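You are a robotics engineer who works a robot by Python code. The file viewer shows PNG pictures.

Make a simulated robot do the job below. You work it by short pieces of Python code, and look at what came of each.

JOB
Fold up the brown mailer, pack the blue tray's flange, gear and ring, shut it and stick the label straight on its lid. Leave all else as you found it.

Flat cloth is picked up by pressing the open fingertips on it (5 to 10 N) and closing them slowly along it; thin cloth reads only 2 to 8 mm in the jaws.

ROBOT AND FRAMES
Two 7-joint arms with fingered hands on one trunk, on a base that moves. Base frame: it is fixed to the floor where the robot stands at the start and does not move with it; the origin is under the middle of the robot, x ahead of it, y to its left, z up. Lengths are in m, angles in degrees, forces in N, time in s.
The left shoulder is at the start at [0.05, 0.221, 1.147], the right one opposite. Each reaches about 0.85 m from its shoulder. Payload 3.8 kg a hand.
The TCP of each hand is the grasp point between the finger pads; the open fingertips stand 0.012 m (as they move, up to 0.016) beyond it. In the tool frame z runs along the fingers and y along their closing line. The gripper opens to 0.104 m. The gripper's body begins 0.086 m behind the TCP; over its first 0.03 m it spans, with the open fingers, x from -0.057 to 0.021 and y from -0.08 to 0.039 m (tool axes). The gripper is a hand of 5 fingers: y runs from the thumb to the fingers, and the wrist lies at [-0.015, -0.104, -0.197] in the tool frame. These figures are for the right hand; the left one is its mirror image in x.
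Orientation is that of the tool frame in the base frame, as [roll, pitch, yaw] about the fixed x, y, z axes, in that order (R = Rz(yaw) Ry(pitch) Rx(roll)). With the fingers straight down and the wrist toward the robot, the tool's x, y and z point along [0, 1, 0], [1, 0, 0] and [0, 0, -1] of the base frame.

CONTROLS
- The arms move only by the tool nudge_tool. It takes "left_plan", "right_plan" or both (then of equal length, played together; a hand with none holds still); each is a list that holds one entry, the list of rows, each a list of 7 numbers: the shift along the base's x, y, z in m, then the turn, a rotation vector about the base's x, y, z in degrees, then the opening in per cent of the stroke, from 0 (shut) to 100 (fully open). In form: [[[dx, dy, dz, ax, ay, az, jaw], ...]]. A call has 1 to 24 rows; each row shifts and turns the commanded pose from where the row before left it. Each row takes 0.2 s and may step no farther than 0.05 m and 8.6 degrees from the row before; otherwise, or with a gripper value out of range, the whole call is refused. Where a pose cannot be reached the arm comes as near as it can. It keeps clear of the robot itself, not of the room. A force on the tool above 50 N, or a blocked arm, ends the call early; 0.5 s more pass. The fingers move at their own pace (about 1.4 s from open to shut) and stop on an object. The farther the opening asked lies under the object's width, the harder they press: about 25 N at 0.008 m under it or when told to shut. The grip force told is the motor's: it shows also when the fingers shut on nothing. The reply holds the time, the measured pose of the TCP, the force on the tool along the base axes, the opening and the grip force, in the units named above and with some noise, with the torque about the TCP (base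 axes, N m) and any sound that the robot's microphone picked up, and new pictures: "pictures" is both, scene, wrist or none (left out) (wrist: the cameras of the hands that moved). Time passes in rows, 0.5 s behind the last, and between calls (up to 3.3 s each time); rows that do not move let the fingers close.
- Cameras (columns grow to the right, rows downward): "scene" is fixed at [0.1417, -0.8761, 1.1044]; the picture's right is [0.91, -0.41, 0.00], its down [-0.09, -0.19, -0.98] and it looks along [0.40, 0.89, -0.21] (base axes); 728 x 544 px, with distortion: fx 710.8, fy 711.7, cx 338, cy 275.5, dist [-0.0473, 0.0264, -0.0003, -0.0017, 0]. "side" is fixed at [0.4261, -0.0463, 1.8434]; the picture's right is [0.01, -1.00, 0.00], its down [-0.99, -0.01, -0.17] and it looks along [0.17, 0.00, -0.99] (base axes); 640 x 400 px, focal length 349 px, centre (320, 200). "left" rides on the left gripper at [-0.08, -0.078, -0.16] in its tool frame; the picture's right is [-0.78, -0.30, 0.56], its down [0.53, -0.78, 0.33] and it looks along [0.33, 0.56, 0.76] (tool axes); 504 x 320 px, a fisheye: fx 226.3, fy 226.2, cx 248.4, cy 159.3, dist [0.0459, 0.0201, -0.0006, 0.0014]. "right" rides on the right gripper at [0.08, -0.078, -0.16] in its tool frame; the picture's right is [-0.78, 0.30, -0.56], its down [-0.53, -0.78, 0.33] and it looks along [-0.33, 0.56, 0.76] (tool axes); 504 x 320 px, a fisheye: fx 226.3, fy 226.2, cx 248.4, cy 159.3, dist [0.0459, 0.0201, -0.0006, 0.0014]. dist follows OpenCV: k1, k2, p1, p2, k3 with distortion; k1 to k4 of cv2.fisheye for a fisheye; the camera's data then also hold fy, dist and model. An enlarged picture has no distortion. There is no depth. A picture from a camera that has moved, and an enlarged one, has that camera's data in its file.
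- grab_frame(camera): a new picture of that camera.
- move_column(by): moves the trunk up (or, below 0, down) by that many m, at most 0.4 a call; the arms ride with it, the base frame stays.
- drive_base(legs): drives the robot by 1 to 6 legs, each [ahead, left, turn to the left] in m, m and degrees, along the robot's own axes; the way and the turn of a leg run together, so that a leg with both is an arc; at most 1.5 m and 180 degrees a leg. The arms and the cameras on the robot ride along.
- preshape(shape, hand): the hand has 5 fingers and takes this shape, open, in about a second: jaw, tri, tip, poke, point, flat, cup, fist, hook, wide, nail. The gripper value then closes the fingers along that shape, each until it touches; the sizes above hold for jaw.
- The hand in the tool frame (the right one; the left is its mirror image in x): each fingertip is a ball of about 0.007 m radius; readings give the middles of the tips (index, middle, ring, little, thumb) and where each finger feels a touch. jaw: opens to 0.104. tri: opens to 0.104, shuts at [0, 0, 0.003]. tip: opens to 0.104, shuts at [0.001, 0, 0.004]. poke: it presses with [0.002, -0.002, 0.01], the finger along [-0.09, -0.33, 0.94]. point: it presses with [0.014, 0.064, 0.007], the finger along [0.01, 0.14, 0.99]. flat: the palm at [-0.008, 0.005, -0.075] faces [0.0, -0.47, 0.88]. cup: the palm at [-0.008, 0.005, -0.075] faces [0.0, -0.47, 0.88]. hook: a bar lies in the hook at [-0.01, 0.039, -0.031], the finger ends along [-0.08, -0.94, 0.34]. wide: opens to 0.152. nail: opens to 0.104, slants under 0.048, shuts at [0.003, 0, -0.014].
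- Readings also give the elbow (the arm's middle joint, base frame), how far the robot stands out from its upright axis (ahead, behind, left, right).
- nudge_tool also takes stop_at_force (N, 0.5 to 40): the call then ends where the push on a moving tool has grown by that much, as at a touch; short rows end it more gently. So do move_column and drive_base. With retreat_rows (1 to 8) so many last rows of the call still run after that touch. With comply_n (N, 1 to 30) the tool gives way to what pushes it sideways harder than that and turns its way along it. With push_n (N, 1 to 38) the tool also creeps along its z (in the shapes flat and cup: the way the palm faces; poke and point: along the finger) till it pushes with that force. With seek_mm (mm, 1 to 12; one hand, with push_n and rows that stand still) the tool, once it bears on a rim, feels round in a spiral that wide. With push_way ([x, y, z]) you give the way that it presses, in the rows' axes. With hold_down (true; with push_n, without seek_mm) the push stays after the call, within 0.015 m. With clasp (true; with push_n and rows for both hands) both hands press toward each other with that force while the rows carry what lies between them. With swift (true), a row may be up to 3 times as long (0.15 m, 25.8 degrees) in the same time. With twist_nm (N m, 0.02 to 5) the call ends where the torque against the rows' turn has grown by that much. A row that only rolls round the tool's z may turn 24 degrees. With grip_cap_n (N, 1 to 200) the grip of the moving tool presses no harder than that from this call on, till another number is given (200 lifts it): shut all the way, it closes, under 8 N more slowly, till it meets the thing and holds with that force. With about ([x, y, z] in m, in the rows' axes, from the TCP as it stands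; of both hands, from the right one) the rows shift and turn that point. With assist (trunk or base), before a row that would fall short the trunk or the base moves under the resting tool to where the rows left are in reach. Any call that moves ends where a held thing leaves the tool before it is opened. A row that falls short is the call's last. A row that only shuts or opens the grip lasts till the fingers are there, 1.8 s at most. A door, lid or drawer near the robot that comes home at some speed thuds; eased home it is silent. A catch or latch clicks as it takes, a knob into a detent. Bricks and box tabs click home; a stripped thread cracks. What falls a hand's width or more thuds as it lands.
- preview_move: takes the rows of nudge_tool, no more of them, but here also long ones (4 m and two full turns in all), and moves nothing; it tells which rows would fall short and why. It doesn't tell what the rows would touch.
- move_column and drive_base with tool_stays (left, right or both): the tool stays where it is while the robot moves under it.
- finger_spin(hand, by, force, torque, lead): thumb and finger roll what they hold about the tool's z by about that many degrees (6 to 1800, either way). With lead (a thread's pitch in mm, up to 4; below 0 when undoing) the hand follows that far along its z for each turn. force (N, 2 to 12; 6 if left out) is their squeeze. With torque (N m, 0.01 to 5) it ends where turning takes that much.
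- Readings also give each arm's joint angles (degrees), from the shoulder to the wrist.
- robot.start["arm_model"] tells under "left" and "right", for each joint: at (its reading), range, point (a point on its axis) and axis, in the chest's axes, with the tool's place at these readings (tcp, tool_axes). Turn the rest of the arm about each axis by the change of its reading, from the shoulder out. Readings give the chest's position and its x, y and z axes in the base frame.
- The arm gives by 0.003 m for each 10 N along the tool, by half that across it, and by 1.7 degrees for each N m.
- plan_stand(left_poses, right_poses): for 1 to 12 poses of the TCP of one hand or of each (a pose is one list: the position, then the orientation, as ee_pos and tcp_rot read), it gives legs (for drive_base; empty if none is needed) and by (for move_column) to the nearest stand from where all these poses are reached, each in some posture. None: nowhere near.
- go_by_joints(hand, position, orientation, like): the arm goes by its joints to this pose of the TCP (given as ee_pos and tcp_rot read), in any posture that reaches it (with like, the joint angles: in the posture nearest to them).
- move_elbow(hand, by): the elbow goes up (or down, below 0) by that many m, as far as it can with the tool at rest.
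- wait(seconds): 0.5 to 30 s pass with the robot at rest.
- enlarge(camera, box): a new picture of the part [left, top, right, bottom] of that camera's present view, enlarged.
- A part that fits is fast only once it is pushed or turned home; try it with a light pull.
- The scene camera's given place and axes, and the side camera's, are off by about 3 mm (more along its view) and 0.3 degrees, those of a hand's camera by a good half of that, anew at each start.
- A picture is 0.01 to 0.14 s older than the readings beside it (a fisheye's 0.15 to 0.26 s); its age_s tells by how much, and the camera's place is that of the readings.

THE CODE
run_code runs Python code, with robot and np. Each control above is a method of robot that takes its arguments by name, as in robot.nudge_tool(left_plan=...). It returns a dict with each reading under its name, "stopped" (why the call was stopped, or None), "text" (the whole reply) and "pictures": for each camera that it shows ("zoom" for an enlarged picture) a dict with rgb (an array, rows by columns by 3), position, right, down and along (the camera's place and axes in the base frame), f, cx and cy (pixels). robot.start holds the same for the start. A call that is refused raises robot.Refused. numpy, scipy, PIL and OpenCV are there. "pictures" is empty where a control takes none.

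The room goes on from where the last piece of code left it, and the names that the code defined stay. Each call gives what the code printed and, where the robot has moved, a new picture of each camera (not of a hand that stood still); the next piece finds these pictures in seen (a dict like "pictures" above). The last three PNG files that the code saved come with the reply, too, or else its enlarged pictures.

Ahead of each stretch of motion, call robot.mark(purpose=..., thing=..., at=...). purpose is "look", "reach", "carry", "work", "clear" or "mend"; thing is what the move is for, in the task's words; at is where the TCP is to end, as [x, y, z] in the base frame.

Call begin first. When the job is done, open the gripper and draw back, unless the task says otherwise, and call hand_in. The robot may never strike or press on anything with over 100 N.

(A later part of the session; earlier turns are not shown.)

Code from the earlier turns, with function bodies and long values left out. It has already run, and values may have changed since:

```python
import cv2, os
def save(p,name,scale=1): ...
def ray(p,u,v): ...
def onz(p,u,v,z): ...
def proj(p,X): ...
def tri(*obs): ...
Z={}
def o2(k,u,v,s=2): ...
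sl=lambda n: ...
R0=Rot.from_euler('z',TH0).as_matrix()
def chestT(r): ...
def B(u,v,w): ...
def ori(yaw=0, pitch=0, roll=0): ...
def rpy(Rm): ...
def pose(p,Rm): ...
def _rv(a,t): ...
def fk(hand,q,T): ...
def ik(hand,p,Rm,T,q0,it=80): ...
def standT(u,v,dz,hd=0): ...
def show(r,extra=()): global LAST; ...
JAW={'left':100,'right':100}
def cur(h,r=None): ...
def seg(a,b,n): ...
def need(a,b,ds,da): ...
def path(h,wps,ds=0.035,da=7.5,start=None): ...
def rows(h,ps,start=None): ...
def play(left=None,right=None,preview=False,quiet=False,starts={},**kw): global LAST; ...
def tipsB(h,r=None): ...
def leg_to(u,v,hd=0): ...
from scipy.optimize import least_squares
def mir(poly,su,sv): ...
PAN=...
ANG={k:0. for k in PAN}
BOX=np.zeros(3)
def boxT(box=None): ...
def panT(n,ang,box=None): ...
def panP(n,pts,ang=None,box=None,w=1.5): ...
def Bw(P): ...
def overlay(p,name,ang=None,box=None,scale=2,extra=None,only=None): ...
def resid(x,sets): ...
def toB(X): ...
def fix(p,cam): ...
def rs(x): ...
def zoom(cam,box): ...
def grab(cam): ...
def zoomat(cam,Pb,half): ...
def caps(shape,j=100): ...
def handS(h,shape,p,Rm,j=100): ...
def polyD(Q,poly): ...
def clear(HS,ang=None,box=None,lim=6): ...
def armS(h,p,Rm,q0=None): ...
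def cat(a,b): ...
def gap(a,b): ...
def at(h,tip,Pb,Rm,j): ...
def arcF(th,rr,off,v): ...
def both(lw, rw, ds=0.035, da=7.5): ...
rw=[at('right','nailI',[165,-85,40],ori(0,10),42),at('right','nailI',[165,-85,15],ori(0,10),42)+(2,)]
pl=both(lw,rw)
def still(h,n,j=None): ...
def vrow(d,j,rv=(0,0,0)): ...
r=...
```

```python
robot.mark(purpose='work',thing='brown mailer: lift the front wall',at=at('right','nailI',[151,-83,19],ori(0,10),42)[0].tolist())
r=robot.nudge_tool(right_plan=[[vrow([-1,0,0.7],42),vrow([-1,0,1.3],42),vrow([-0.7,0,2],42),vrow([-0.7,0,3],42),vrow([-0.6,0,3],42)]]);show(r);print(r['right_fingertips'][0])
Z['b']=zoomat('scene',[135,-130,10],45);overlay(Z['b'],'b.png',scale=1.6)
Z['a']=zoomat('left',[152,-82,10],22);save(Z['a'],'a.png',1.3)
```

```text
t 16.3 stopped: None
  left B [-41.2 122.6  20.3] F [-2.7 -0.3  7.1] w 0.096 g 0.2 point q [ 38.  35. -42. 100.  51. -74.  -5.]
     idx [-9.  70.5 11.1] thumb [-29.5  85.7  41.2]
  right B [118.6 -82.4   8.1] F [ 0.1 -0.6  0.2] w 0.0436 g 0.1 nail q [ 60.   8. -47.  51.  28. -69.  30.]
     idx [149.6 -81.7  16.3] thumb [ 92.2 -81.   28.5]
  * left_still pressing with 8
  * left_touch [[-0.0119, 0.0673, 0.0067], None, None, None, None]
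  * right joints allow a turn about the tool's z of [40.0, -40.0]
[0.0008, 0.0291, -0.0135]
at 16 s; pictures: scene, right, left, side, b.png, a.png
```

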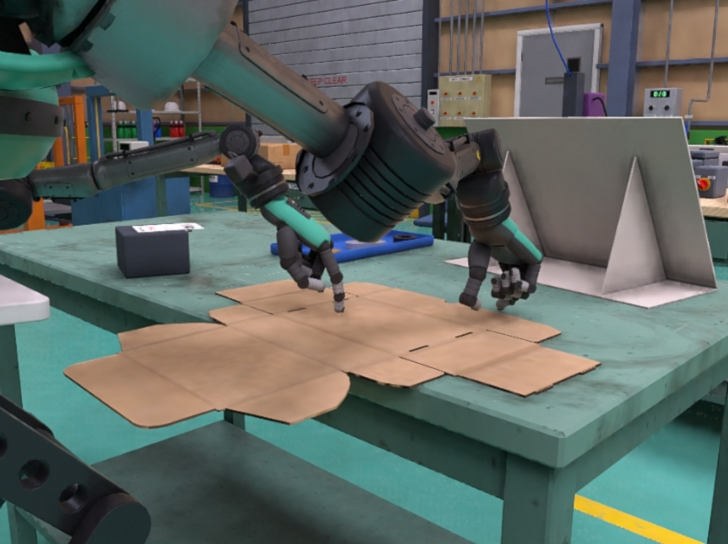

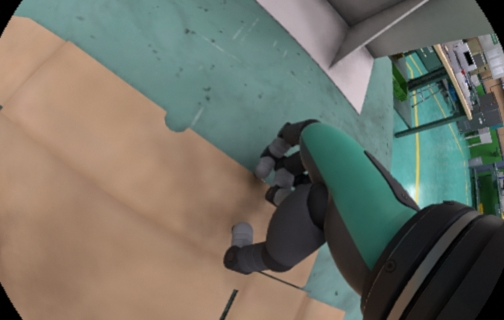

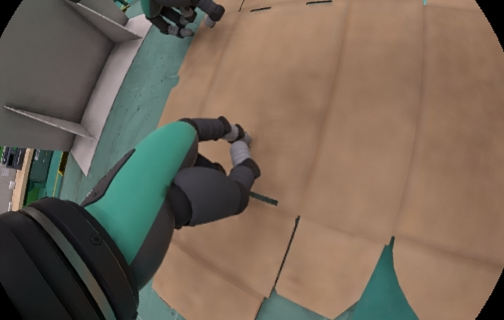

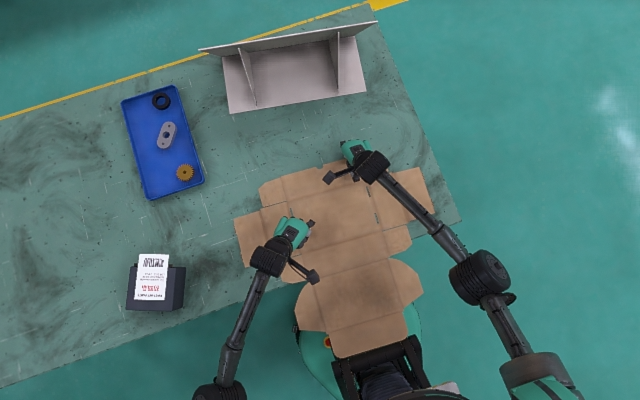

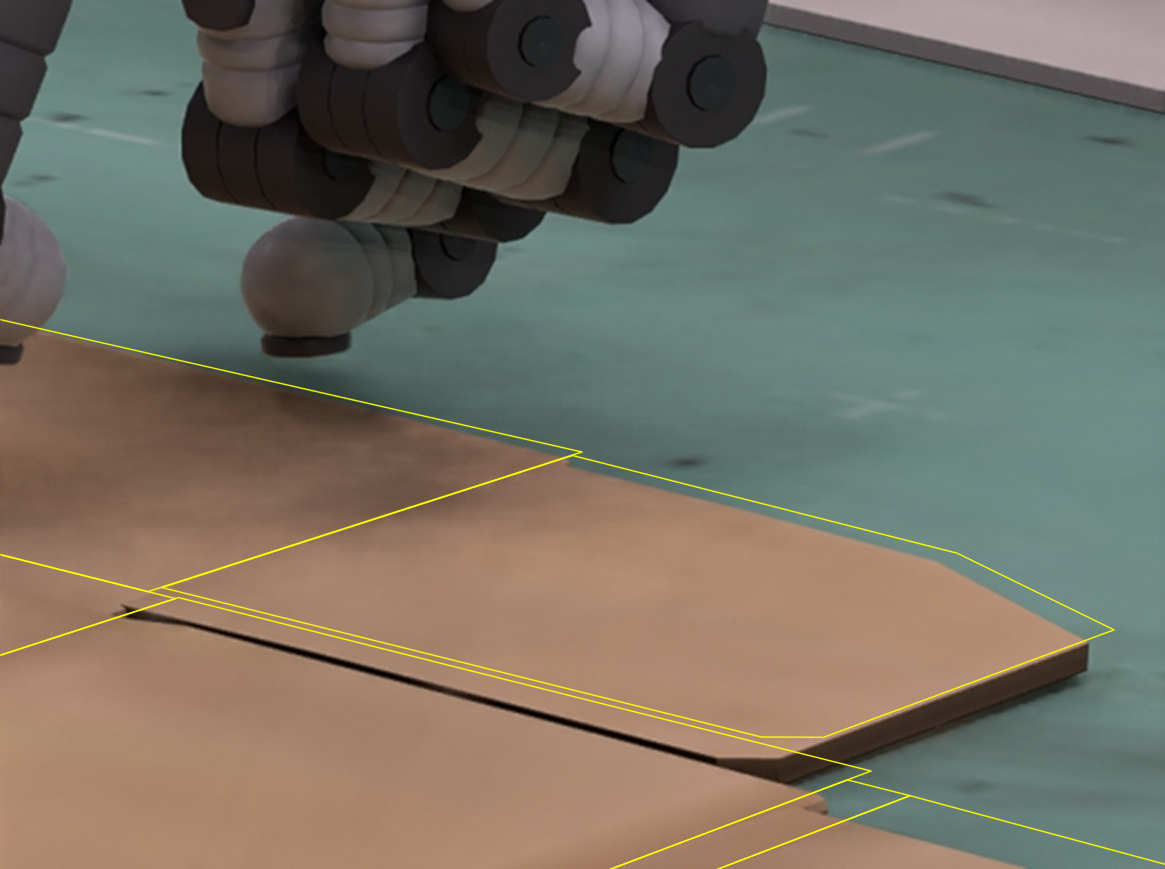

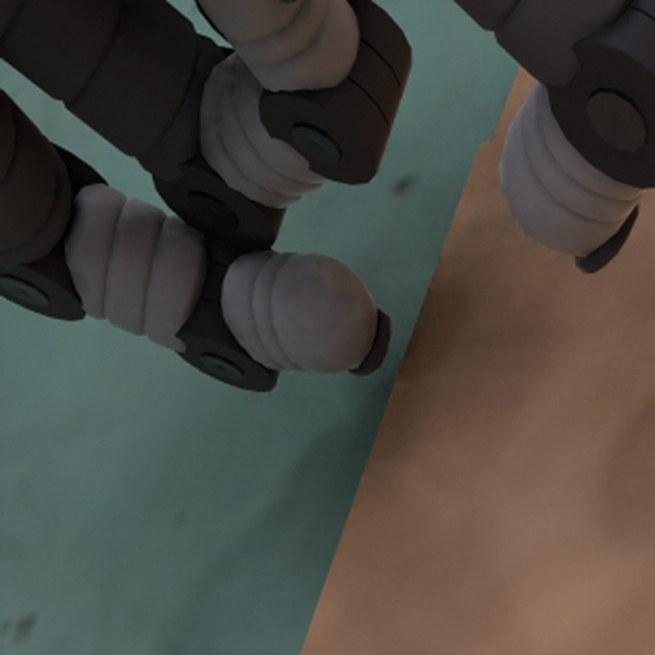

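```python
from scipy.ndimage import map_coordinates
def edge_samples(names,step=8):
    out=[]
    for n in names:
        poly=np.array(PAN[n][3],float);c=poly.mean(0)
        for i in range(len(poly)):
            a,b=poly[i],poly[(i+1)%len(poly)];L=np.linalg.norm(b-a)
            if L<10: continue
            nn=np.array([b[1]-a[1],a[0]-b[0]])/L
            if nn@((a+b)/2-c)<0: nn=-nn
            for t in np.arange(4,L-3,step):
                q=a+(b-a)*t/L
                if n=='F' and abs(q[1])<13: continue
                if any(polyD((q+nn*1.0)[None],PAN[m][3])[0]==0 for m in PAN if m!=n): continue
                out.append((n,q,(b-a)/L,nn))
    return out
def fitbox(pics,names,free=('u','v','yaw'),search=(10,5,2.5),apply=True,verbose=True):
    ES=edge_samples(names);N=np.array([e[0] for e in ES]);Q=np.array([e[1] for e in ES]);Tt=np.array([e[2] for e in ES]);Nn=np.array([e[3] for e in ES])
    def unpack(x):
        b=BOX.copy();a=dict(ANG)
        for k,val in zip(free,x):
            if k in('u','v','yaw'): b[('u','v','yaw').index(k)]=val
            else: a[k]=val
        return b,a
    def pts(x,Qq,w):
        b,a=unpack(x);X=np.zeros((len(Qq),3))
        for n in set(N): X[N==n]=panP(n,Qq[N==n],a,b,w)
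        return Bw(X)
    x=np.array([BOX[('u','v','yaw').index(k)] if k in('u','v','yaw') else ANG[k] for k in free],float);x0=x.copy()
    for sr in search:
        obs=[]
        for p in pics:
            im=cv2.GaussianBlur(p['rgb'].astype(np.float32),(0,0),0.8);s=(im[...,0]-im[...,1])/(im[...,0]+im[...,1]+10)
            X=pts(x,Q,1.5);u=proj(p,X);t=proj(p,pts(x,Q+Tt,1.5))-u;t/=np.linalg.norm(t,axis=1)[:,None];n2=np.c_[t[:,1],-t[:,0]]
            n2*=np.sign(((proj(p,pts(x,Q+Nn,1.5))-u)*n2).sum(1))[:,None]
            ppm=p['f']/np.linalg.norm(X-p['position'],axis=1)/1000
            ok=np.zeros(len(Q),bool);tg=u.copy();H,Wd=s.shape
            for i in range(len(Q)):
                if (X[i]-p['position'])@p['along']<0.02: continue
                d=np.arange(-(sr+1.5)*ppm[i]-3,(sr+1.5)*ppm[i]+3,0.25);L=u[i]+d[:,None]*n2[i]
                if L[:,0].min()<0 or L[:,1].min()<0 or L[:,0].max()>Wd-1 or L[:,1].max()>H-1: continue
                f=map_coordinates(s,[L[:,1],L[:,0]],order=1)
                k=np.where((f[:-1]>0)&(f[1:]<=0))[0];k=[j for j in k if f[max(0,j-14)]>0.045 and f[min(len(f)-1,j+14)]<-0.06]
                if len(k)==1: ok[i]=True;tg[i]=L[k[0]]
            obs.append((p,ok,tg,n2,ppm))
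        def rs(x):
            X0,X3=pts(x,Q,0),pts(x,Q,3)
            return np.concatenate([(np.maximum(((proj(p,X0)-tg)*n2).sum(1),((proj(p,X3)-tg)*n2).sum(1))/ppm)[ok] for p,ok,tg,n2,ppm in obs]+[(x-x0)*0.01])
        sol=least_squares(rs,x,loss='cauchy',f_scale=0.7);x=sol.x
    b,a=unpack(x)
    if verbose: print('fit',dict(zip(free,x.round(2).tolist())),'n',[int(o[1].sum()) for o in obs],'med',np.median(abs(sol.fun)).round(2))
    if apply: BOX[:]=b;ANG.update(a)
    return b,a
flat=['iL','iR','oL','oR','eKL','eKR']
Z['c']=zoomat('side',[0,0,3],115)
BOX[:]=[-3,0,-1.5]
fitbox([Z['c']],flat+['eFL','eFR','F'])
Z['s']=zoomat('scene',[40,-170,3],130)
fitbox([Z['c'],Z['s']],flat)
Z['b']=zoomat('scene',[120,-160,3],50)
fitbox([Z['b']],['F','eFR'],free=('F',),search=(3,2))
overlay(Z['b'],'b.png',scale=1.6);overlay(Z['c'],'c.png',scale=1.6)
Z['d']=zoomat('scene',[110,-190,3],28);save(Z['d'],'d.png',1.4)
```

```text
fit {'u': -3.9, 'v': 1.55, 'yaw': -1.52} n [119] med 0.41
fit {'u': -4.17, 'v': 1.67, 'yaw': -1.49} n [82, 46] med 0.34
fit {'F': 1.15} n [22] med 0.09
at 16 s; pictures: b.png, c.png, d.png
```

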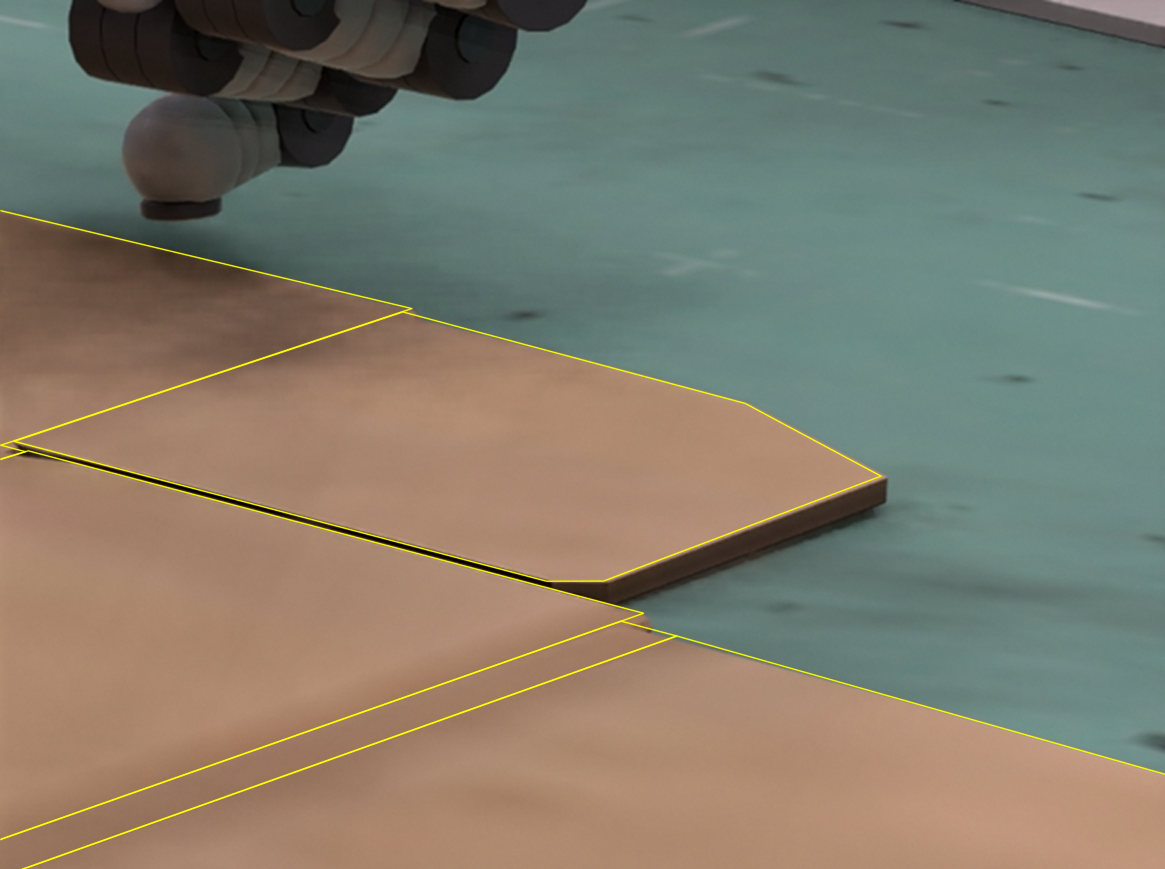

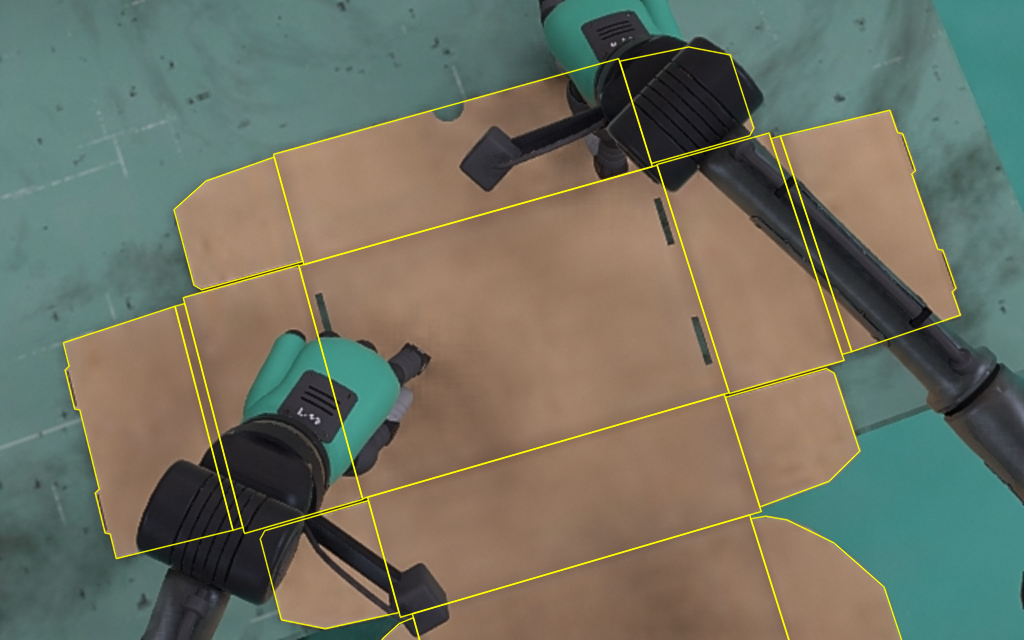

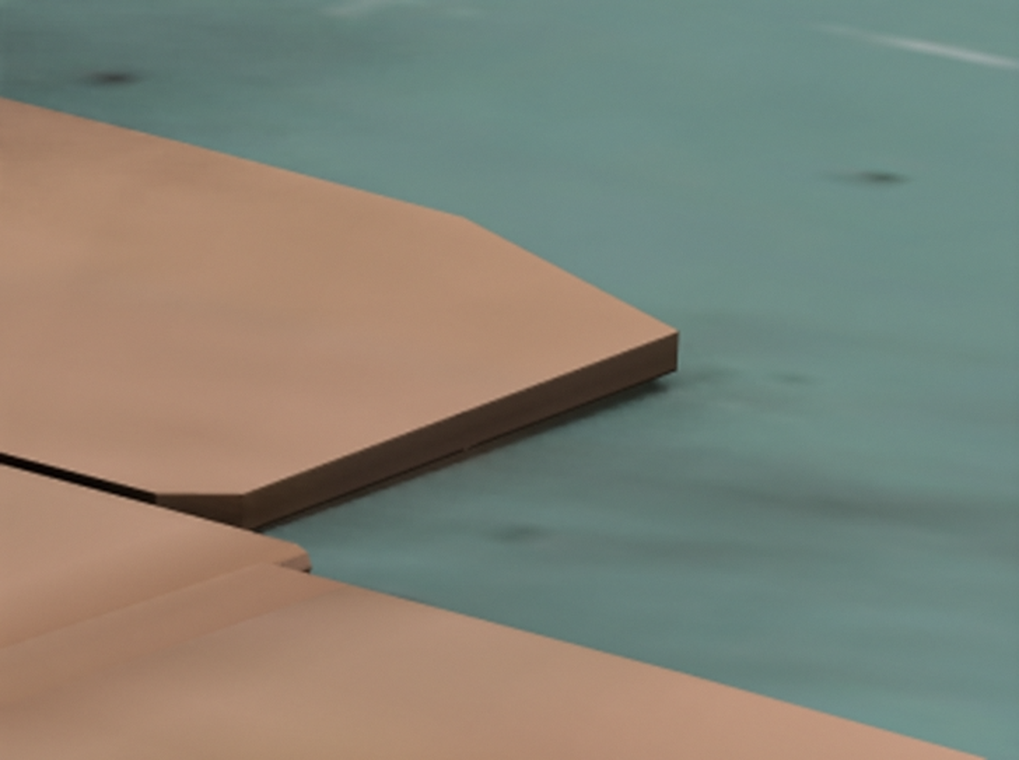

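```python
def oriB(yaw=0,pitch=0,roll=0): return ori(yaw+BOX[2],pitch,roll)
def fl(u,v,w): return panP('floor',[(u,v,w)])[0]
Lh=at('left','point',fl(-35,-20,10),oriB(-65,15),0)
HL=cat(handS('left','point',*Lh),armS('left',*Lh[:2])[0]);print(clear(HL),armS('left',*Lh[:2])[1:])
for th,rr,off,pt,yw in [(0,86,-7.5,17,0),(30,80,0,15,0),(60,71,8.5,5,20),(90,71,8.5,0,40),(125,70,8.5,0,50)]:
    w=at('right','nailI',arcF(th,rr,off,-75),oriB(yw,pt),42);A,q,e=armS('right',*w[:2]);HR=cat(handS('right','nail',*w),A)
    print(th,clear(HR,{**ANG,'F':th}),gap(HL,HR),q.round(),round(e*1000))
lw=[at('left','point',fl(-9,68,24),ori(-47,10),0),at('left','point',fl(-33,-15,22),oriB(-65,15),0),at('left','point',fl(-35,-20,13),oriB(-65,15),0)]
rw=[at('right','nailI',fl(160,-80,17),oriB(0,12),42),at('right','nailI',fl(164,-75,15),oriB(0,17),42),at('right','nailI',fl(163,-75,11.5),oriB(0,17),42)]
pl=both(lw,rw);res=play(**pl,preview=True)
```

```text
{'floor:idx': -0.3, 'table:idx': 2.7} (array([ 49.2586,  22.0265, -51.2564,  89.112 ,  54.7271, -82.3698, -18.6978]), np.float64(1.0172762785935794e-06))
0 {'F:idx': 4.6, 'table:idx': 2.0} (89, 'flange', 'cam') [ 70.  -1. -45.  26.  32. -67.  23.] 0
30 {'F:idx': -3.0} (75, 'flange', 'cam') [ 64.   7. -46.  50.  31. -77.  30.] 0
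60 {'F:mid': 0.9, 'F:idx': -0.1} (51, 'flange', 'cam') [ 54.  20. -45.  73.  37. -71.  16.] 0
90 {'F:mid': 3.7, 'F:idx': -0.1} (88, 'wrist', 'cam') [ 50.  28. -43.  83.  51. -66.  -5.] 0
125 {'F:idx': -0.1} (72, 'lit', 'idx') [ 46.  33. -42.  89.  59. -66. -14.] 0
PREVIEW every row is in reach
left fingertips at the last pose, as now bent (base frame): [[0.525, -0.115, 0.857], [0.509, -0.063, 0.931], [0.521, -0.052, 0.937], [0.53, -0.044, 0.941], [0.508, -0.102, 0.891]]
right fingertips at the last pose, as now bent (base frame): [[0.734, -0.114, 0.86], [0.716, -0.129, 0.901], [0.72, -0.145, 0.91], [0.725, -0.155, 0.917], [0.682, -0.129, 0.878]]
at 16 s; pictures: scene, side
```

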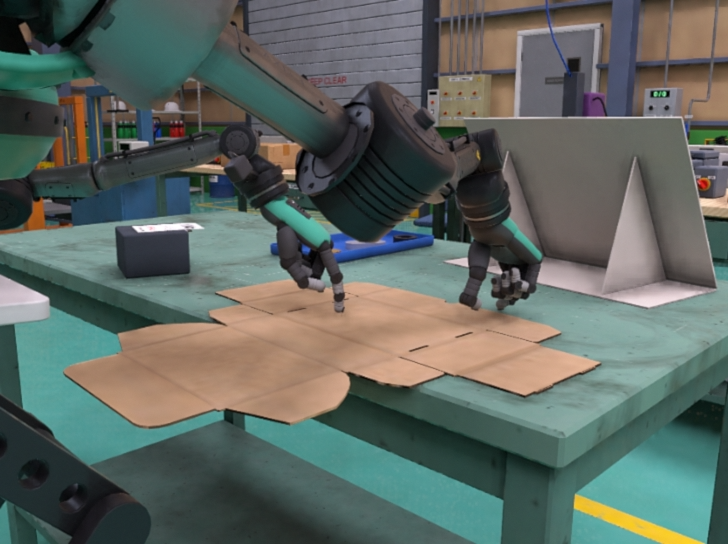

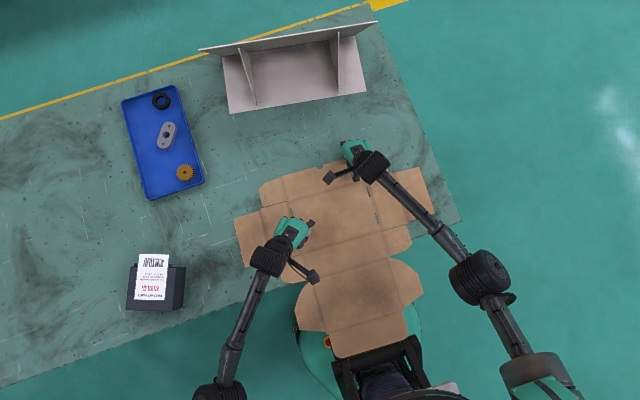

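```python
robot.mark(purpose='mend',thing='brown mailer: hold the floor in line with the nail',at=lw[-1][0].tolist())
r=play(**pl)
r=robot.nudge_tool(**still('left',7),push_n=12,push_way=[0,0,-1],hold_down=True);show(r);print(r['left_fingertips'][0])
Z['c']=zoomat('side',[0,0,3],115);Z['s']=zoomat('scene',[40,-170,3],130)
fitbox([Z['c'],Z['s']],flat)
Z['b']=zoomat('scene',[120,-160,3],50)
fitbox([Z['b']],['F','eFR'],free=('F',),search=(3,2))
Z['a']=zoomat('scene',[152,-78,8],22);save(Z['a'],'a.png')
```

```text
t 18.0 stopped: None
  left B [-50.1  43.7  28.4] F [-0.1  2.7  8.4] w 0.096 g 0.1 point q [ 49.  22. -51.  89.  54. -83. -18.]
     idx [-38.2 -15.5  10.7] thumb [-51.9   2.   45.8]
  right B [124.2 -79.6   7.9] F [-0.1  0.1 -0.2] w 0.0436 g 0.1 nail q [ 68.   0. -45.  31.  32. -68.  24.]
     idx [155.9 -80.4  13.4] thumb [100.4 -77.7  31.2]
  * left_touch [[-0.0125, 0.0666, 0.0064], None, None, None, None]
  * left joints allow a turn about the tool's z of [80.0, -100.0]
  * right joints allow a turn about the tool's z of [10.0, -20.0]
t 19.5 stopped: None
  left B [-51.2  41.8  27.1] F [ 1.1  4.1 11.7] w 0.0 g 0.1 point q [ 49.  22. -51.  90.  54. -83. -18.]
     idx [-38.4 -19.8  11.7] thumb [-53.    0.3  44.8]
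  right B [124.4 -79.8   8.1] F [-0.4  0.9  0.3] w 0.0436 g 0.1 nail q [ 68.   0. -45.  30.  32. -68.  24.]
     idx [156.  -80.5  13.6] thumb [100.6 -77.8  31.4]
  * left_mean force [-0.38, 3.98, 10.58]
  * left_still pressing with 12
  * left_touch [[-0.0117, 0.0698, 0.0036], None, None, None, None]
  * right_mean force [0.1, -0.19, -0.04]
  * left joints allow a turn about the tool's z of [80.0, -100.0]
[-0.0133, 0.0634, -0.001]
fit {'u': -4.18, 'v': 1.62, 'yaw': -1.47} n [89, 46] med 0.32
fit {'F': 1.02} n [21] med 0.08
at 20 s; pictures: scene, right, left, side, a.png
```

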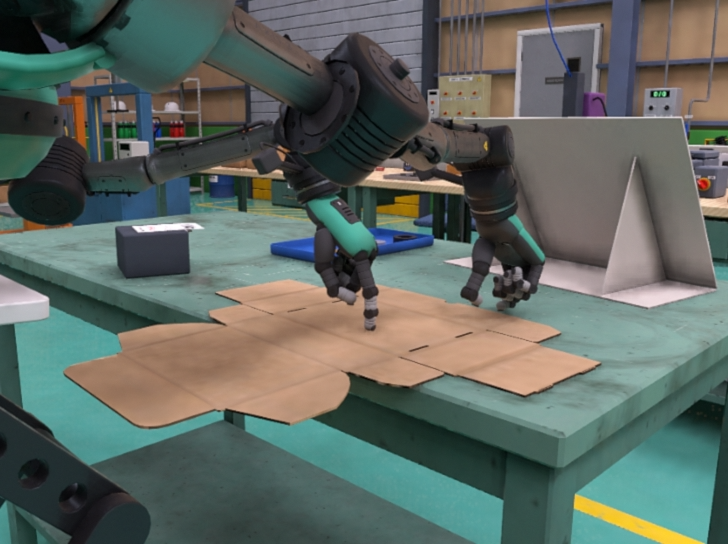

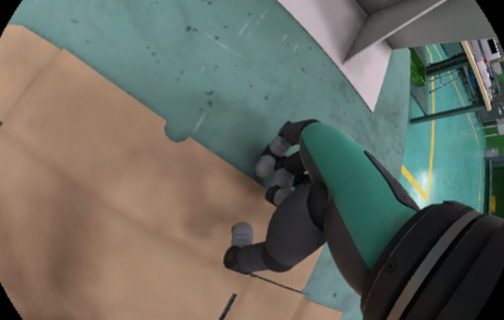

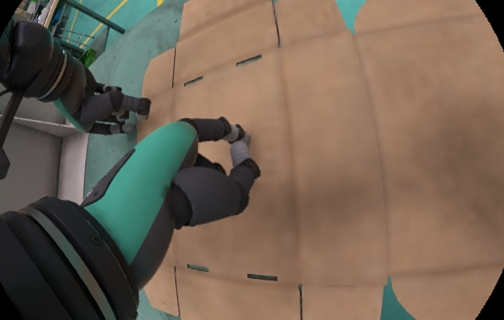

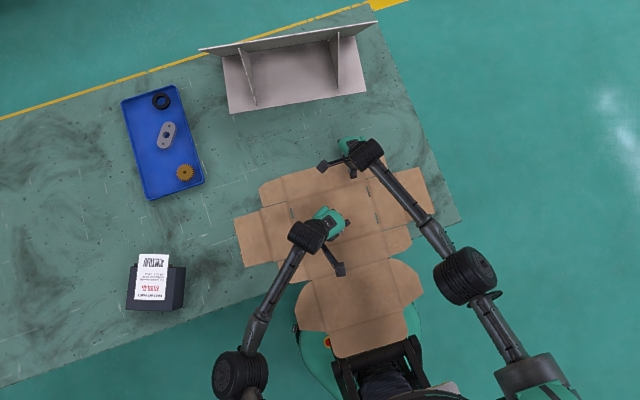

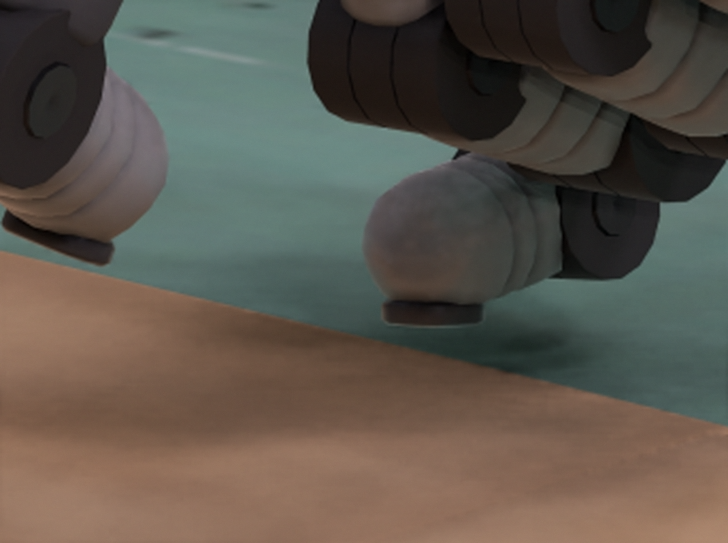

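```python
robot.mark(purpose='work',thing='brown mailer: lift the front wall',at=at('right','nailI',[149,-80,22],oriB(0,17),42)[0].tolist())
r=robot.nudge_tool(right_plan=[[vrow([0,0,-2.5],42),vrow([0,0,-2.3],42),vrow([-2,0,0],42),vrow([-2,0,0],42),vrow([-1,0,0],42)]]);show(r)
Z['a']=zoomat('scene',[152,-78,8],22);save(Z['a'],'a.png')
Z['b']=zoomat('scene',[120,-160,3],50)
fitbox([Z['b']],['F','eFR'],free=('F',),search=(3,2))
way=(R0@np.array([-1,0,0.])).tolist()
r=robot.nudge_tool(right_plan=[[vrow([0,0,0],42)]*3+[vrow([0,0,1],42)]*2+[vrow([-0.2,0,2],42)]*5],push_n=4,push_way=way);show(r)
Z['b']=zoomat('scene',[135,-130,10],45);overlay(Z['b'],'b.png',scale=1.4)
```

```text
t 21.0 stopped: None
  left B [-51.6  41.8  27.4] F [ 0.3  4.2 11. ] w 0.0 g 0.1 point q [ 49.  22. -51.  90.  54. -83. -19.]
     idx [-39.4 -19.1  11.7] thumb [-53.4   0.4  45.2]
  right B [121.2 -79.5   4.9] F [0.4 1.5 1.8] w 0.0434 g 0.1 nail q [ 67.   1. -45.  34.  31. -69.  25.]
     idx [152.9 -80.2  10.5] thumb [ 97.3 -77.6  28.1]
  * left_still pressing with 12
  * left_touch [[-0.0121, 0.0699, 0.0056], None, None, None, None]
  * right_touch [[0.0043, 0.0339, -0.0082], None, None, None, None]
  * right joints allow a turn about the tool's z of [20.0, -20.0]
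fit {'F': 1.01} n [19] med 0.12
t 23.3 stopped: None
  left B [-49.8  41.2  27.3] F [-0.3  2.2 11.4] w 0.0958 g 0.0 point q [ 49.  22. -51.  90.  54. -82. -19.]
     idx [-37.8 -19.9  11.6] thumb [-51.7  -0.3  45.1]
  right B [115.4 -80.2  14.8] F [ 0.3  0.5 -0.3] w 0.0426 g 0.0 nail q [ 65.   4. -45.  40.  31. -73.  26.]
     idx [145.9 -79.3  19.9] thumb [ 91.5 -78.3  38. ]
  * left_still pressing with 12
  * left_touch [[-0.0119, 0.0693, 0.0043], None, None, None, None]
  * right joints allow a turn about the tool's z of [20.0, -30.0]
at 23 s; pictures: scene, right, left, side, a.png, b.png
```

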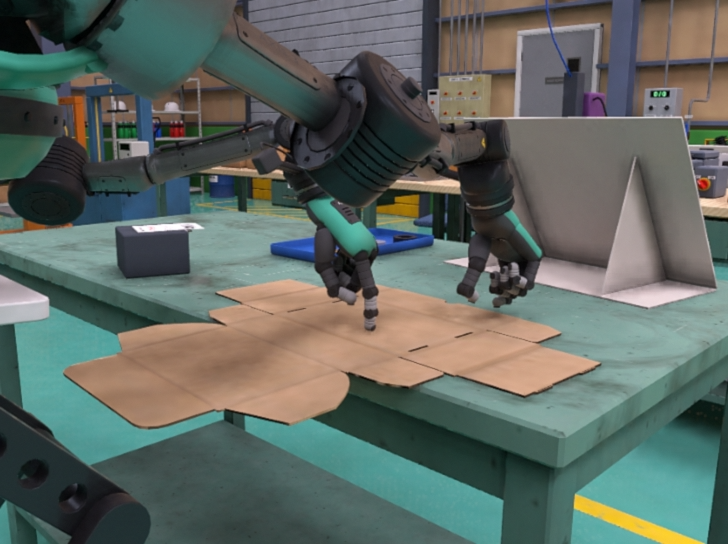

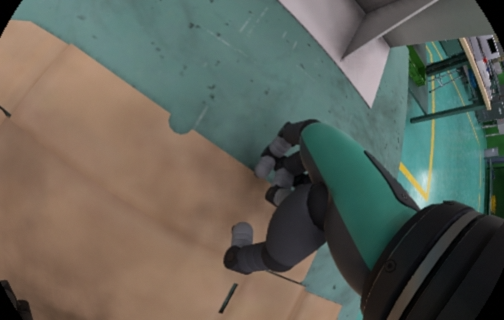

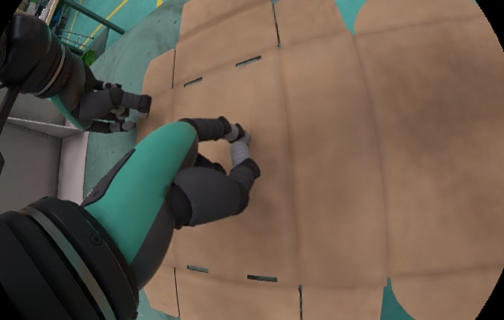

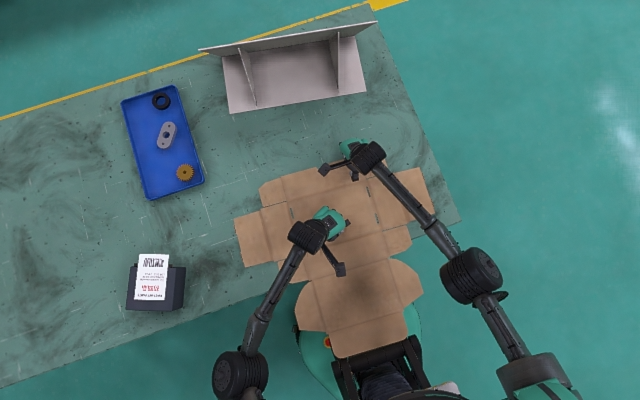

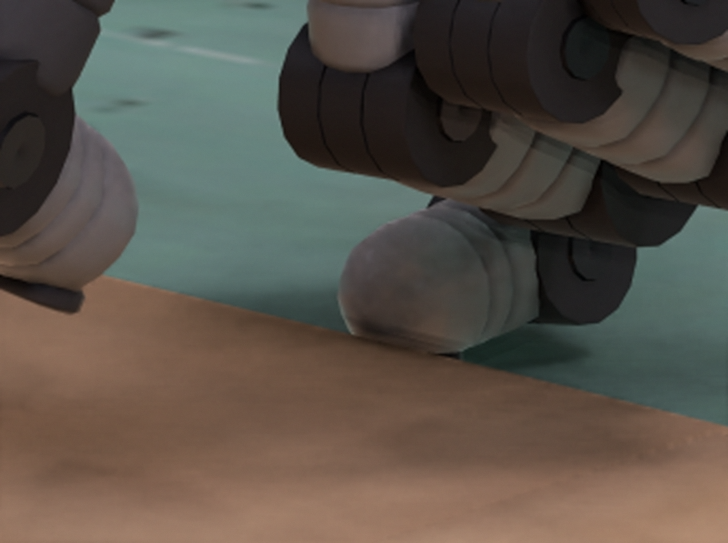

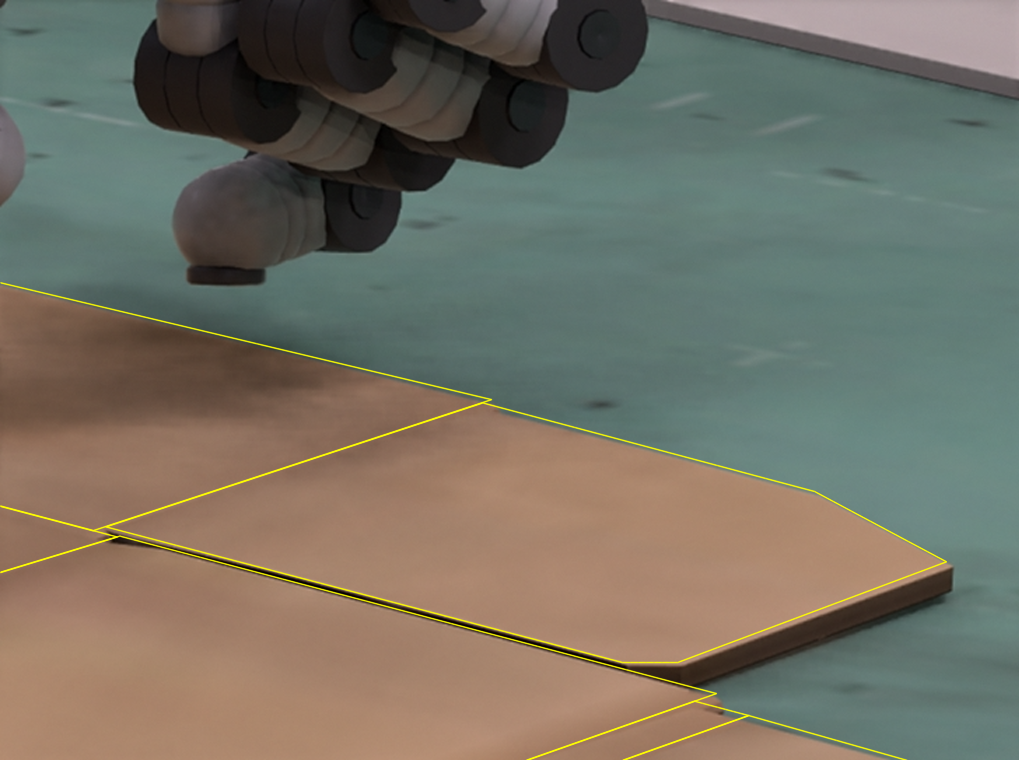

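```python
Z['c']=zoomat('side',[-60,0,3],150);Z['s']=zoomat('scene',[40,-170,3],130)
fitbox([Z['c'],Z['s']],flat)
Z['b']=zoomat('scene',[120,-160,3],50)
fitbox([Z['b']],['F','eFR'],free=('F',),search=(3,2))
Z['l']=zoomat('scene',[-260,-50,0],170)
fitbox([Z['l'],Z['c']],['lid','tuck','fL','fR'],free=('lid','tuck','fL','fR'),search=(8,4,2))
overlay(Z['l'],'l.png',scale=1.5)
E=[toB(onz(fix(Z[k],'side'),*o2(k,u,v)[1:],0.8485))[0] for k,u,v in [('t3',440,799),('t3',655,718),('t4',1279,353),('t4',1005,452),('t2',1279,395),('t2',1115,10)]]
print(np.array(E).round(1));print((np.c_[np.array(E),np.ones(6)]@np.linalg.inv(boxT()).T)[:,:3].round(1))
```

```text
fit {'u': -4.27, 'v': 1.42, 'yaw': -1.56} n [89, 46] med 0.35
fit {'F': 0.82} n [20] med 0.09
fit {'lid': -1.04, 'tuck': -0.57, 'fL': 0.6, 'fR': 0.15} n [85, 47] med 0.45
[[-147.6  232.4    0.5]
 [-144.9  177.2    0.5]
 [-128.  -297.1    0.5]
 [-130.6 -223.2    0.5]
 [  17.2 -337.     0.5]
 [ 126.4 -332.9    0.5]]
[[-149.6  226.9    0.5]
 [-145.4  171.9    0.5]
 [-115.5 -301.7    0.5]
 [-120.2 -228.     0.5]
 [  30.7 -337.7    0.5]
 [ 139.8 -330.7    0.5]]
at 23 s; pictures: l.png
```

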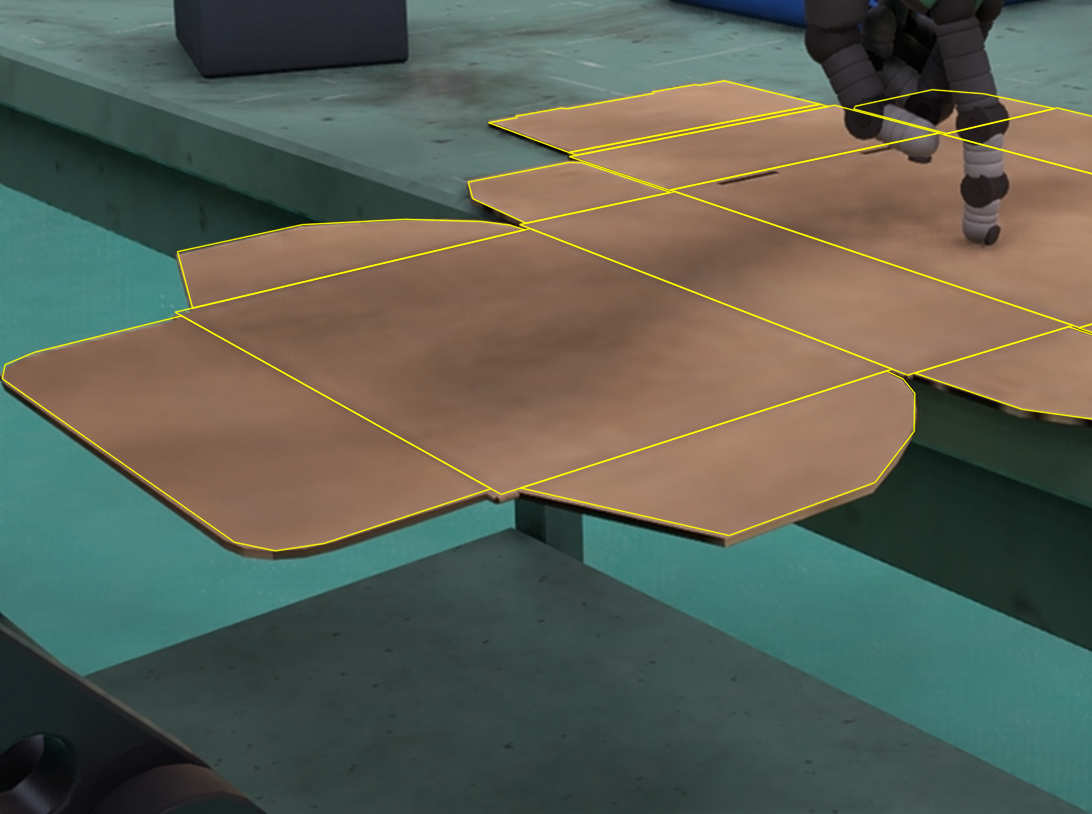

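```python
robot.mark(purpose='mend',thing='brown mailer: get under the front wall',at=at('right','nailI',fl(159,-45,9.5),oriB(0,6),42)[0].tolist())
rw=[at('right','nailI',fl(163,-52,17),oriB(0,8),42),at('right','nailI',fl(162,-45,12),oriB(0,6),42)+(2,)]
r=play(right=path('right',rw),quiet=True)
r=robot.nudge_tool(**still('left',3),push_n=16,push_way=[0,0,-1],hold_down=True);LAST=r
print(tipsB('right')[0],fl(153.4,-45,0))
r=robot.nudge_tool(right_plan=[[vrow([0,0,0],42)]*2+[vrow([-2,0,0],42)]*3+[vrow([0,0,0],42)]*2],push_n=1.5,push_way=[0,0,-1]);show(r)
r=robot.nudge_tool(right_plan=[[vrow([0,0,0],42)]*4+[vrow([0,0,1.5],42)]*3+[vrow([0,0,0],42)]*3],push_n=8,push_way=way);show(r);print(r['right_fingertips'][0])
Z['c']=zoomat('side',[0,0,3],115);Z['s']=zoomat('scene',[40,-170,3],130)
fitbox([Z['c'],Z['s']],flat)
Z['b']=zoomat('scene',[130,-110,8],60)
fitbox([Z['b']],['F','eFR'],free=('F',),search=(6,3,2));overlay(Z['b'],'b.png',scale=1.5)
```

```text
[158.1868 -49.8586  12.7999] [147.8447 -47.7546   0.    ]
t 27.9 stopped: None
  left B [-50.9  40.8  27.2] F [-0.8  3.5 15.6] w 0.0961 g 0.1 point q [ 48.  22. -50.  90.  54. -82. -19.]
     idx [-40.2 -19.4  12.4] thumb [-52.9  -0.5  45.5]
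  right B [122.2 -49.5  -2.3] F [ 0.5 -0.5  1.5] w 0.0441 g 0.0 nail q [ 59.   5. -48.  50.  22. -66.  37.]
     idx [153.4 -49.5   8.8] thumb [ 94.6 -47.3  16.3]
  * left_mean force [-2.19, 2.28, 16.15]
  * left_still pressing with 16
  * left_touch [[-0.0122, 0.0692, 0.0056], None, None, None, None]
  * right_mean force [0.3, 0.67, 1.16]
  * right_touch [[0.0038, 0.0252, -0.0069], None, None, None, None]
  * right joints allow a turn about the tool's z of [30.0, -50.0]
t 30.4 stopped: None
  left B [-51.9  40.2  26.7] F [-2.7  3.7 14.5] w 0.0961 g 0.1 point q [ 48.  22. -50.  90.  54. -82. -19.]
     idx [-40.2 -21.5  12.1] thumb [-54.1  -1.1  44.9]
  right B [116.9 -51.9   2.4] F [ 8.  -1.3 -0.6] w 0.0464 g 0.0 nail q [ 58.   6. -48.  53.  22. -67.  37.]
     idx [149.2 -51.8  12.9] thumb [ 89.3 -49.6  21. ]
  * left_mean force [-3.9, 2.94, 16.08]
  * left_still pressing with 16
  * left_touch [[-0.0126, 0.0696, 0.004], None, None, None, None]
  * right_mean force [6.82, 2.0, -0.45]
  * right_touch [[-0.0033, 0.0269, -0.0075], None, None, None, None]
  * right joints allow a turn about the tool's z of [40.0, -50.0]
[0.0011, 0.031, -0.0139]
fit {'u': -5.56, 'v': 0.09, 'yaw': -1.88} n [92, 46] med 0.32
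fit {'F': 1.32} n [26] med 0.08
at 30 s; pictures: scene, right, side, b.png
```

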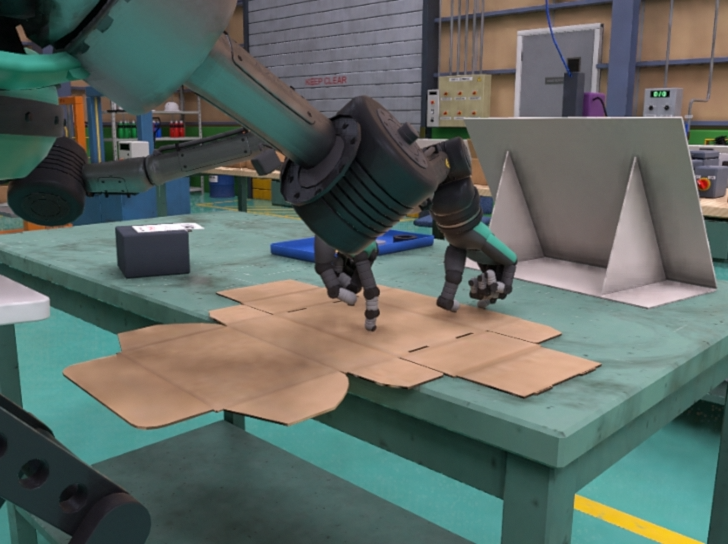

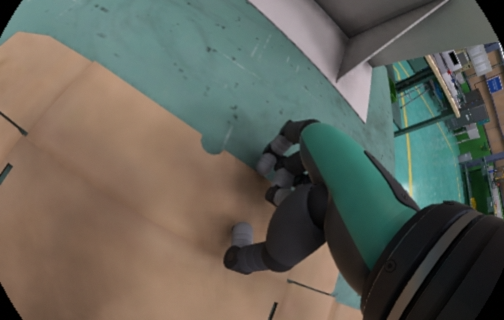

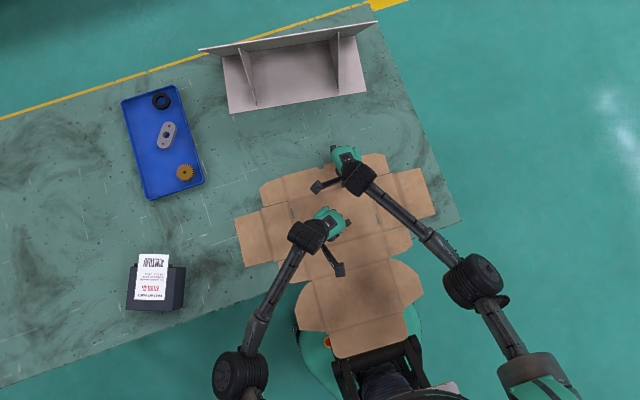

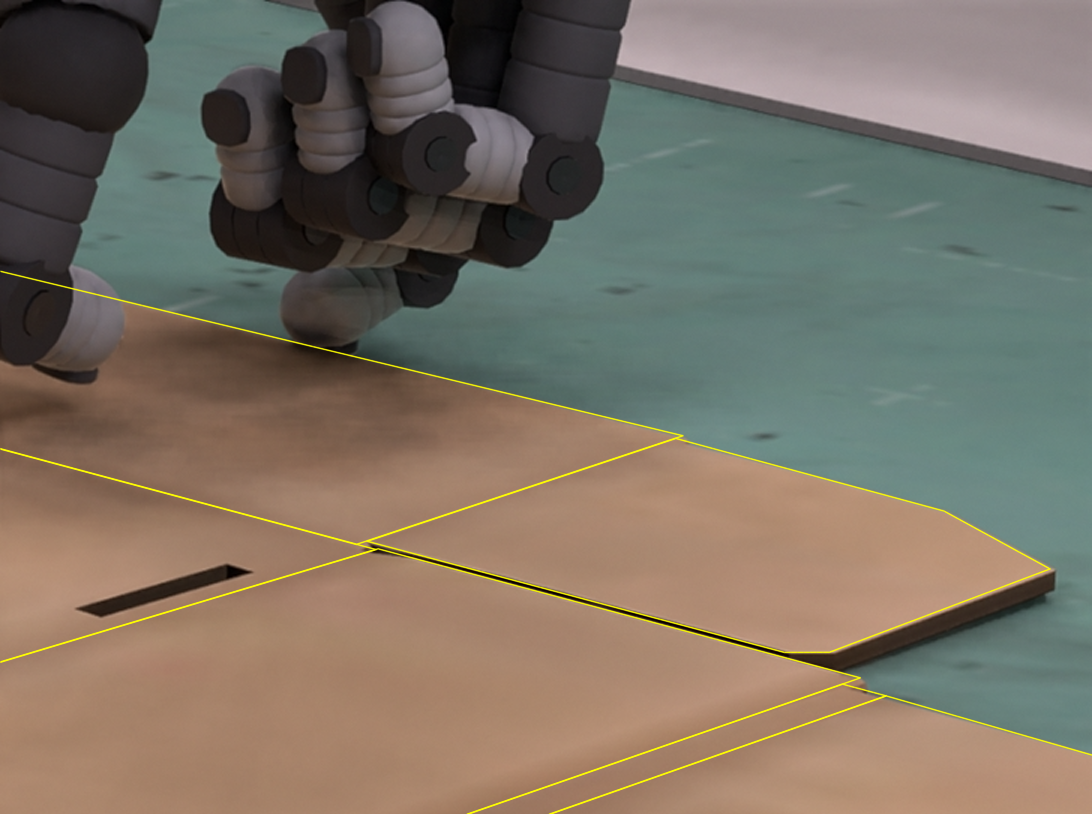

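```python
Z['k1']=zoom('scene',[0,370,232,544]);Z['k2']=zoom('side',[320,325,440,400])
overlay(Z['k1'],'a.png',scale=1,only=['tuck']);overlay(Z['k2'],'b.png',scale=1.3,only=['tuck'])
```

```text
at 30 s; pictures: a.png, b.png
```

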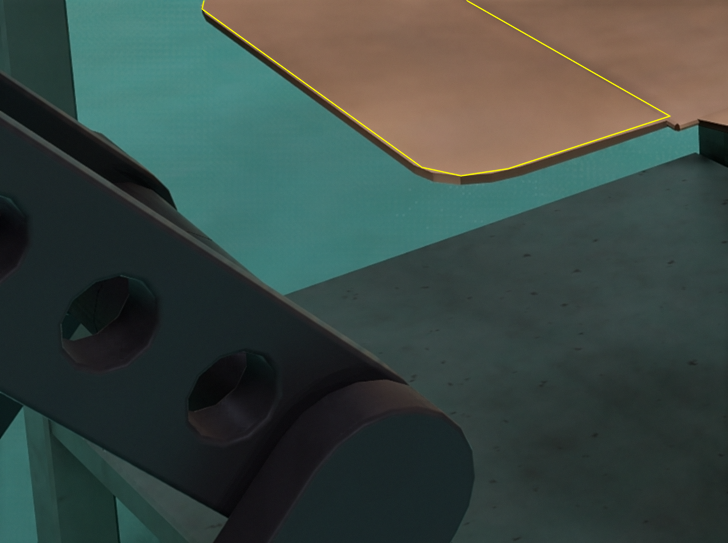

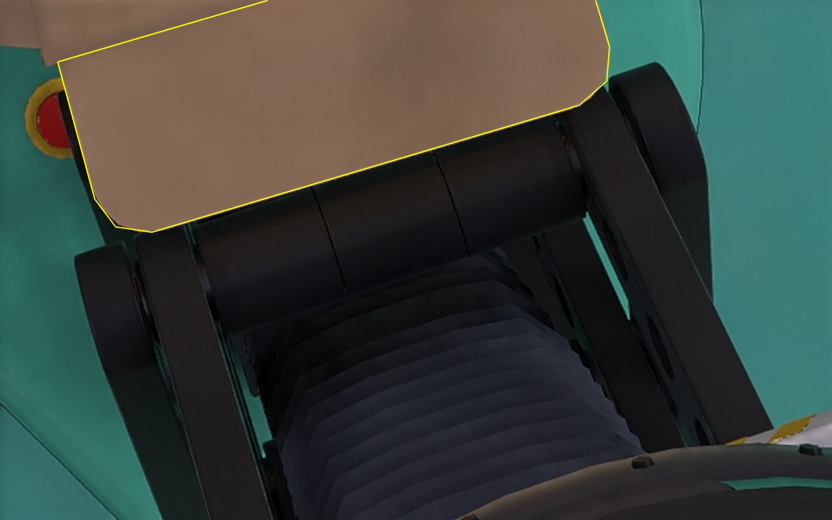

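```python
X,e=tri((Z['k1'],380,497),(Z['k2'],680/1.3,115/1.3));print('knee',toB(X),e)
Lp=at('left','point',fl(-200,25,18),oriB(-65,10),0)
robot.mark(purpose='mend',thing='brown mailer: tip it over the table edge',at=Lp[0].tolist())
pR,RR=cur('right');pL,RL=cur('left')
lw=[(pL+[0,0,0.03],RL,0,2),at('left','point',fl(-195,25,40),oriB(-65,10),0)]
rw=[(pR+R0@[0.012,0,0.008],RR,42,2),(Bw(fl(140,-70,35))[0],oriB(0,5),42)]
pl=both(lw,rw,ds=0.03);r=play(**pl)
r=robot.preshape(shape='hook',hand='right');JAW['right']=100;show(r);print(r['right_fingertips'])
Z['c']=zoomat('side',[0,0,3],115);Z['s']=zoomat('scene',[40,-170,3],130)
fitbox([Z['c'],Z['s']],flat)
Z['b']=zoomat('scene',[150,-80,50],70);save(Z['b'],'b.png',1.3)
```

```text
knee [[-420.2531 -122.3501  -68.5759]] [0.0026623927954987003, 0.002662392795498668]
t 32.6 stopped: None
  left B [-209.9   96.3   42.5] F [-0.5 -0.  -0.7] w 0.0 g 0.0 point q [ 28.  47. -44. 131.  54. -81.  -5.]
     idx [-197.4   33.4   30.2] thumb [-212.1   55.8   62.3]
  right B [129.6 -72.5  33.9] F [ 0.3 -0.1 -0.3] w 0.0441 g 0.1 nail q [ 60.   9. -46.  56.  24. -70.  35.]
     idx [160.2 -71.8  45. ] thumb [101.7 -70.1  52. ]
  * left joints allow a turn about the tool's z of [190.0, -70.0]
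  * right joints allow a turn about the tool's z of [40.0, -50.0]
t 34.2 stopped: None
  left B [-209.8   96.3   42.4] F [-0.   0.2  0.1] w 0.0 g 0.0 point q [ 28.  46. -44. 131.  54. -81.  -5.]
     idx [-197.5   33.4   30. ] thumb [-212.1   55.8   62.1]
  right B [129.8 -72.4  33.6] F [-0.  -0.7  0.9] w 0.0398 g 0.0 hook q [ 60.   9. -46.  56.  24. -70.  35.]
     idx [164.9 -66.   46.3] thumb [183.7 -25.2  71.4]
[[0.0075, 0.0336, -0.0158], [-0.0093, 0.0387, -0.0083], [-0.0282, 0.0329, -0.0142], [-0.0474, 0.0239, -0.0287], [0.0488, 0.0487, -0.0425]]
fit {'u': -10.25, 'v': 0.3, 'yaw': -1.76} n [88, 45] med 0.35
at 34 s; pictures: scene, right, left, side, b.png
```

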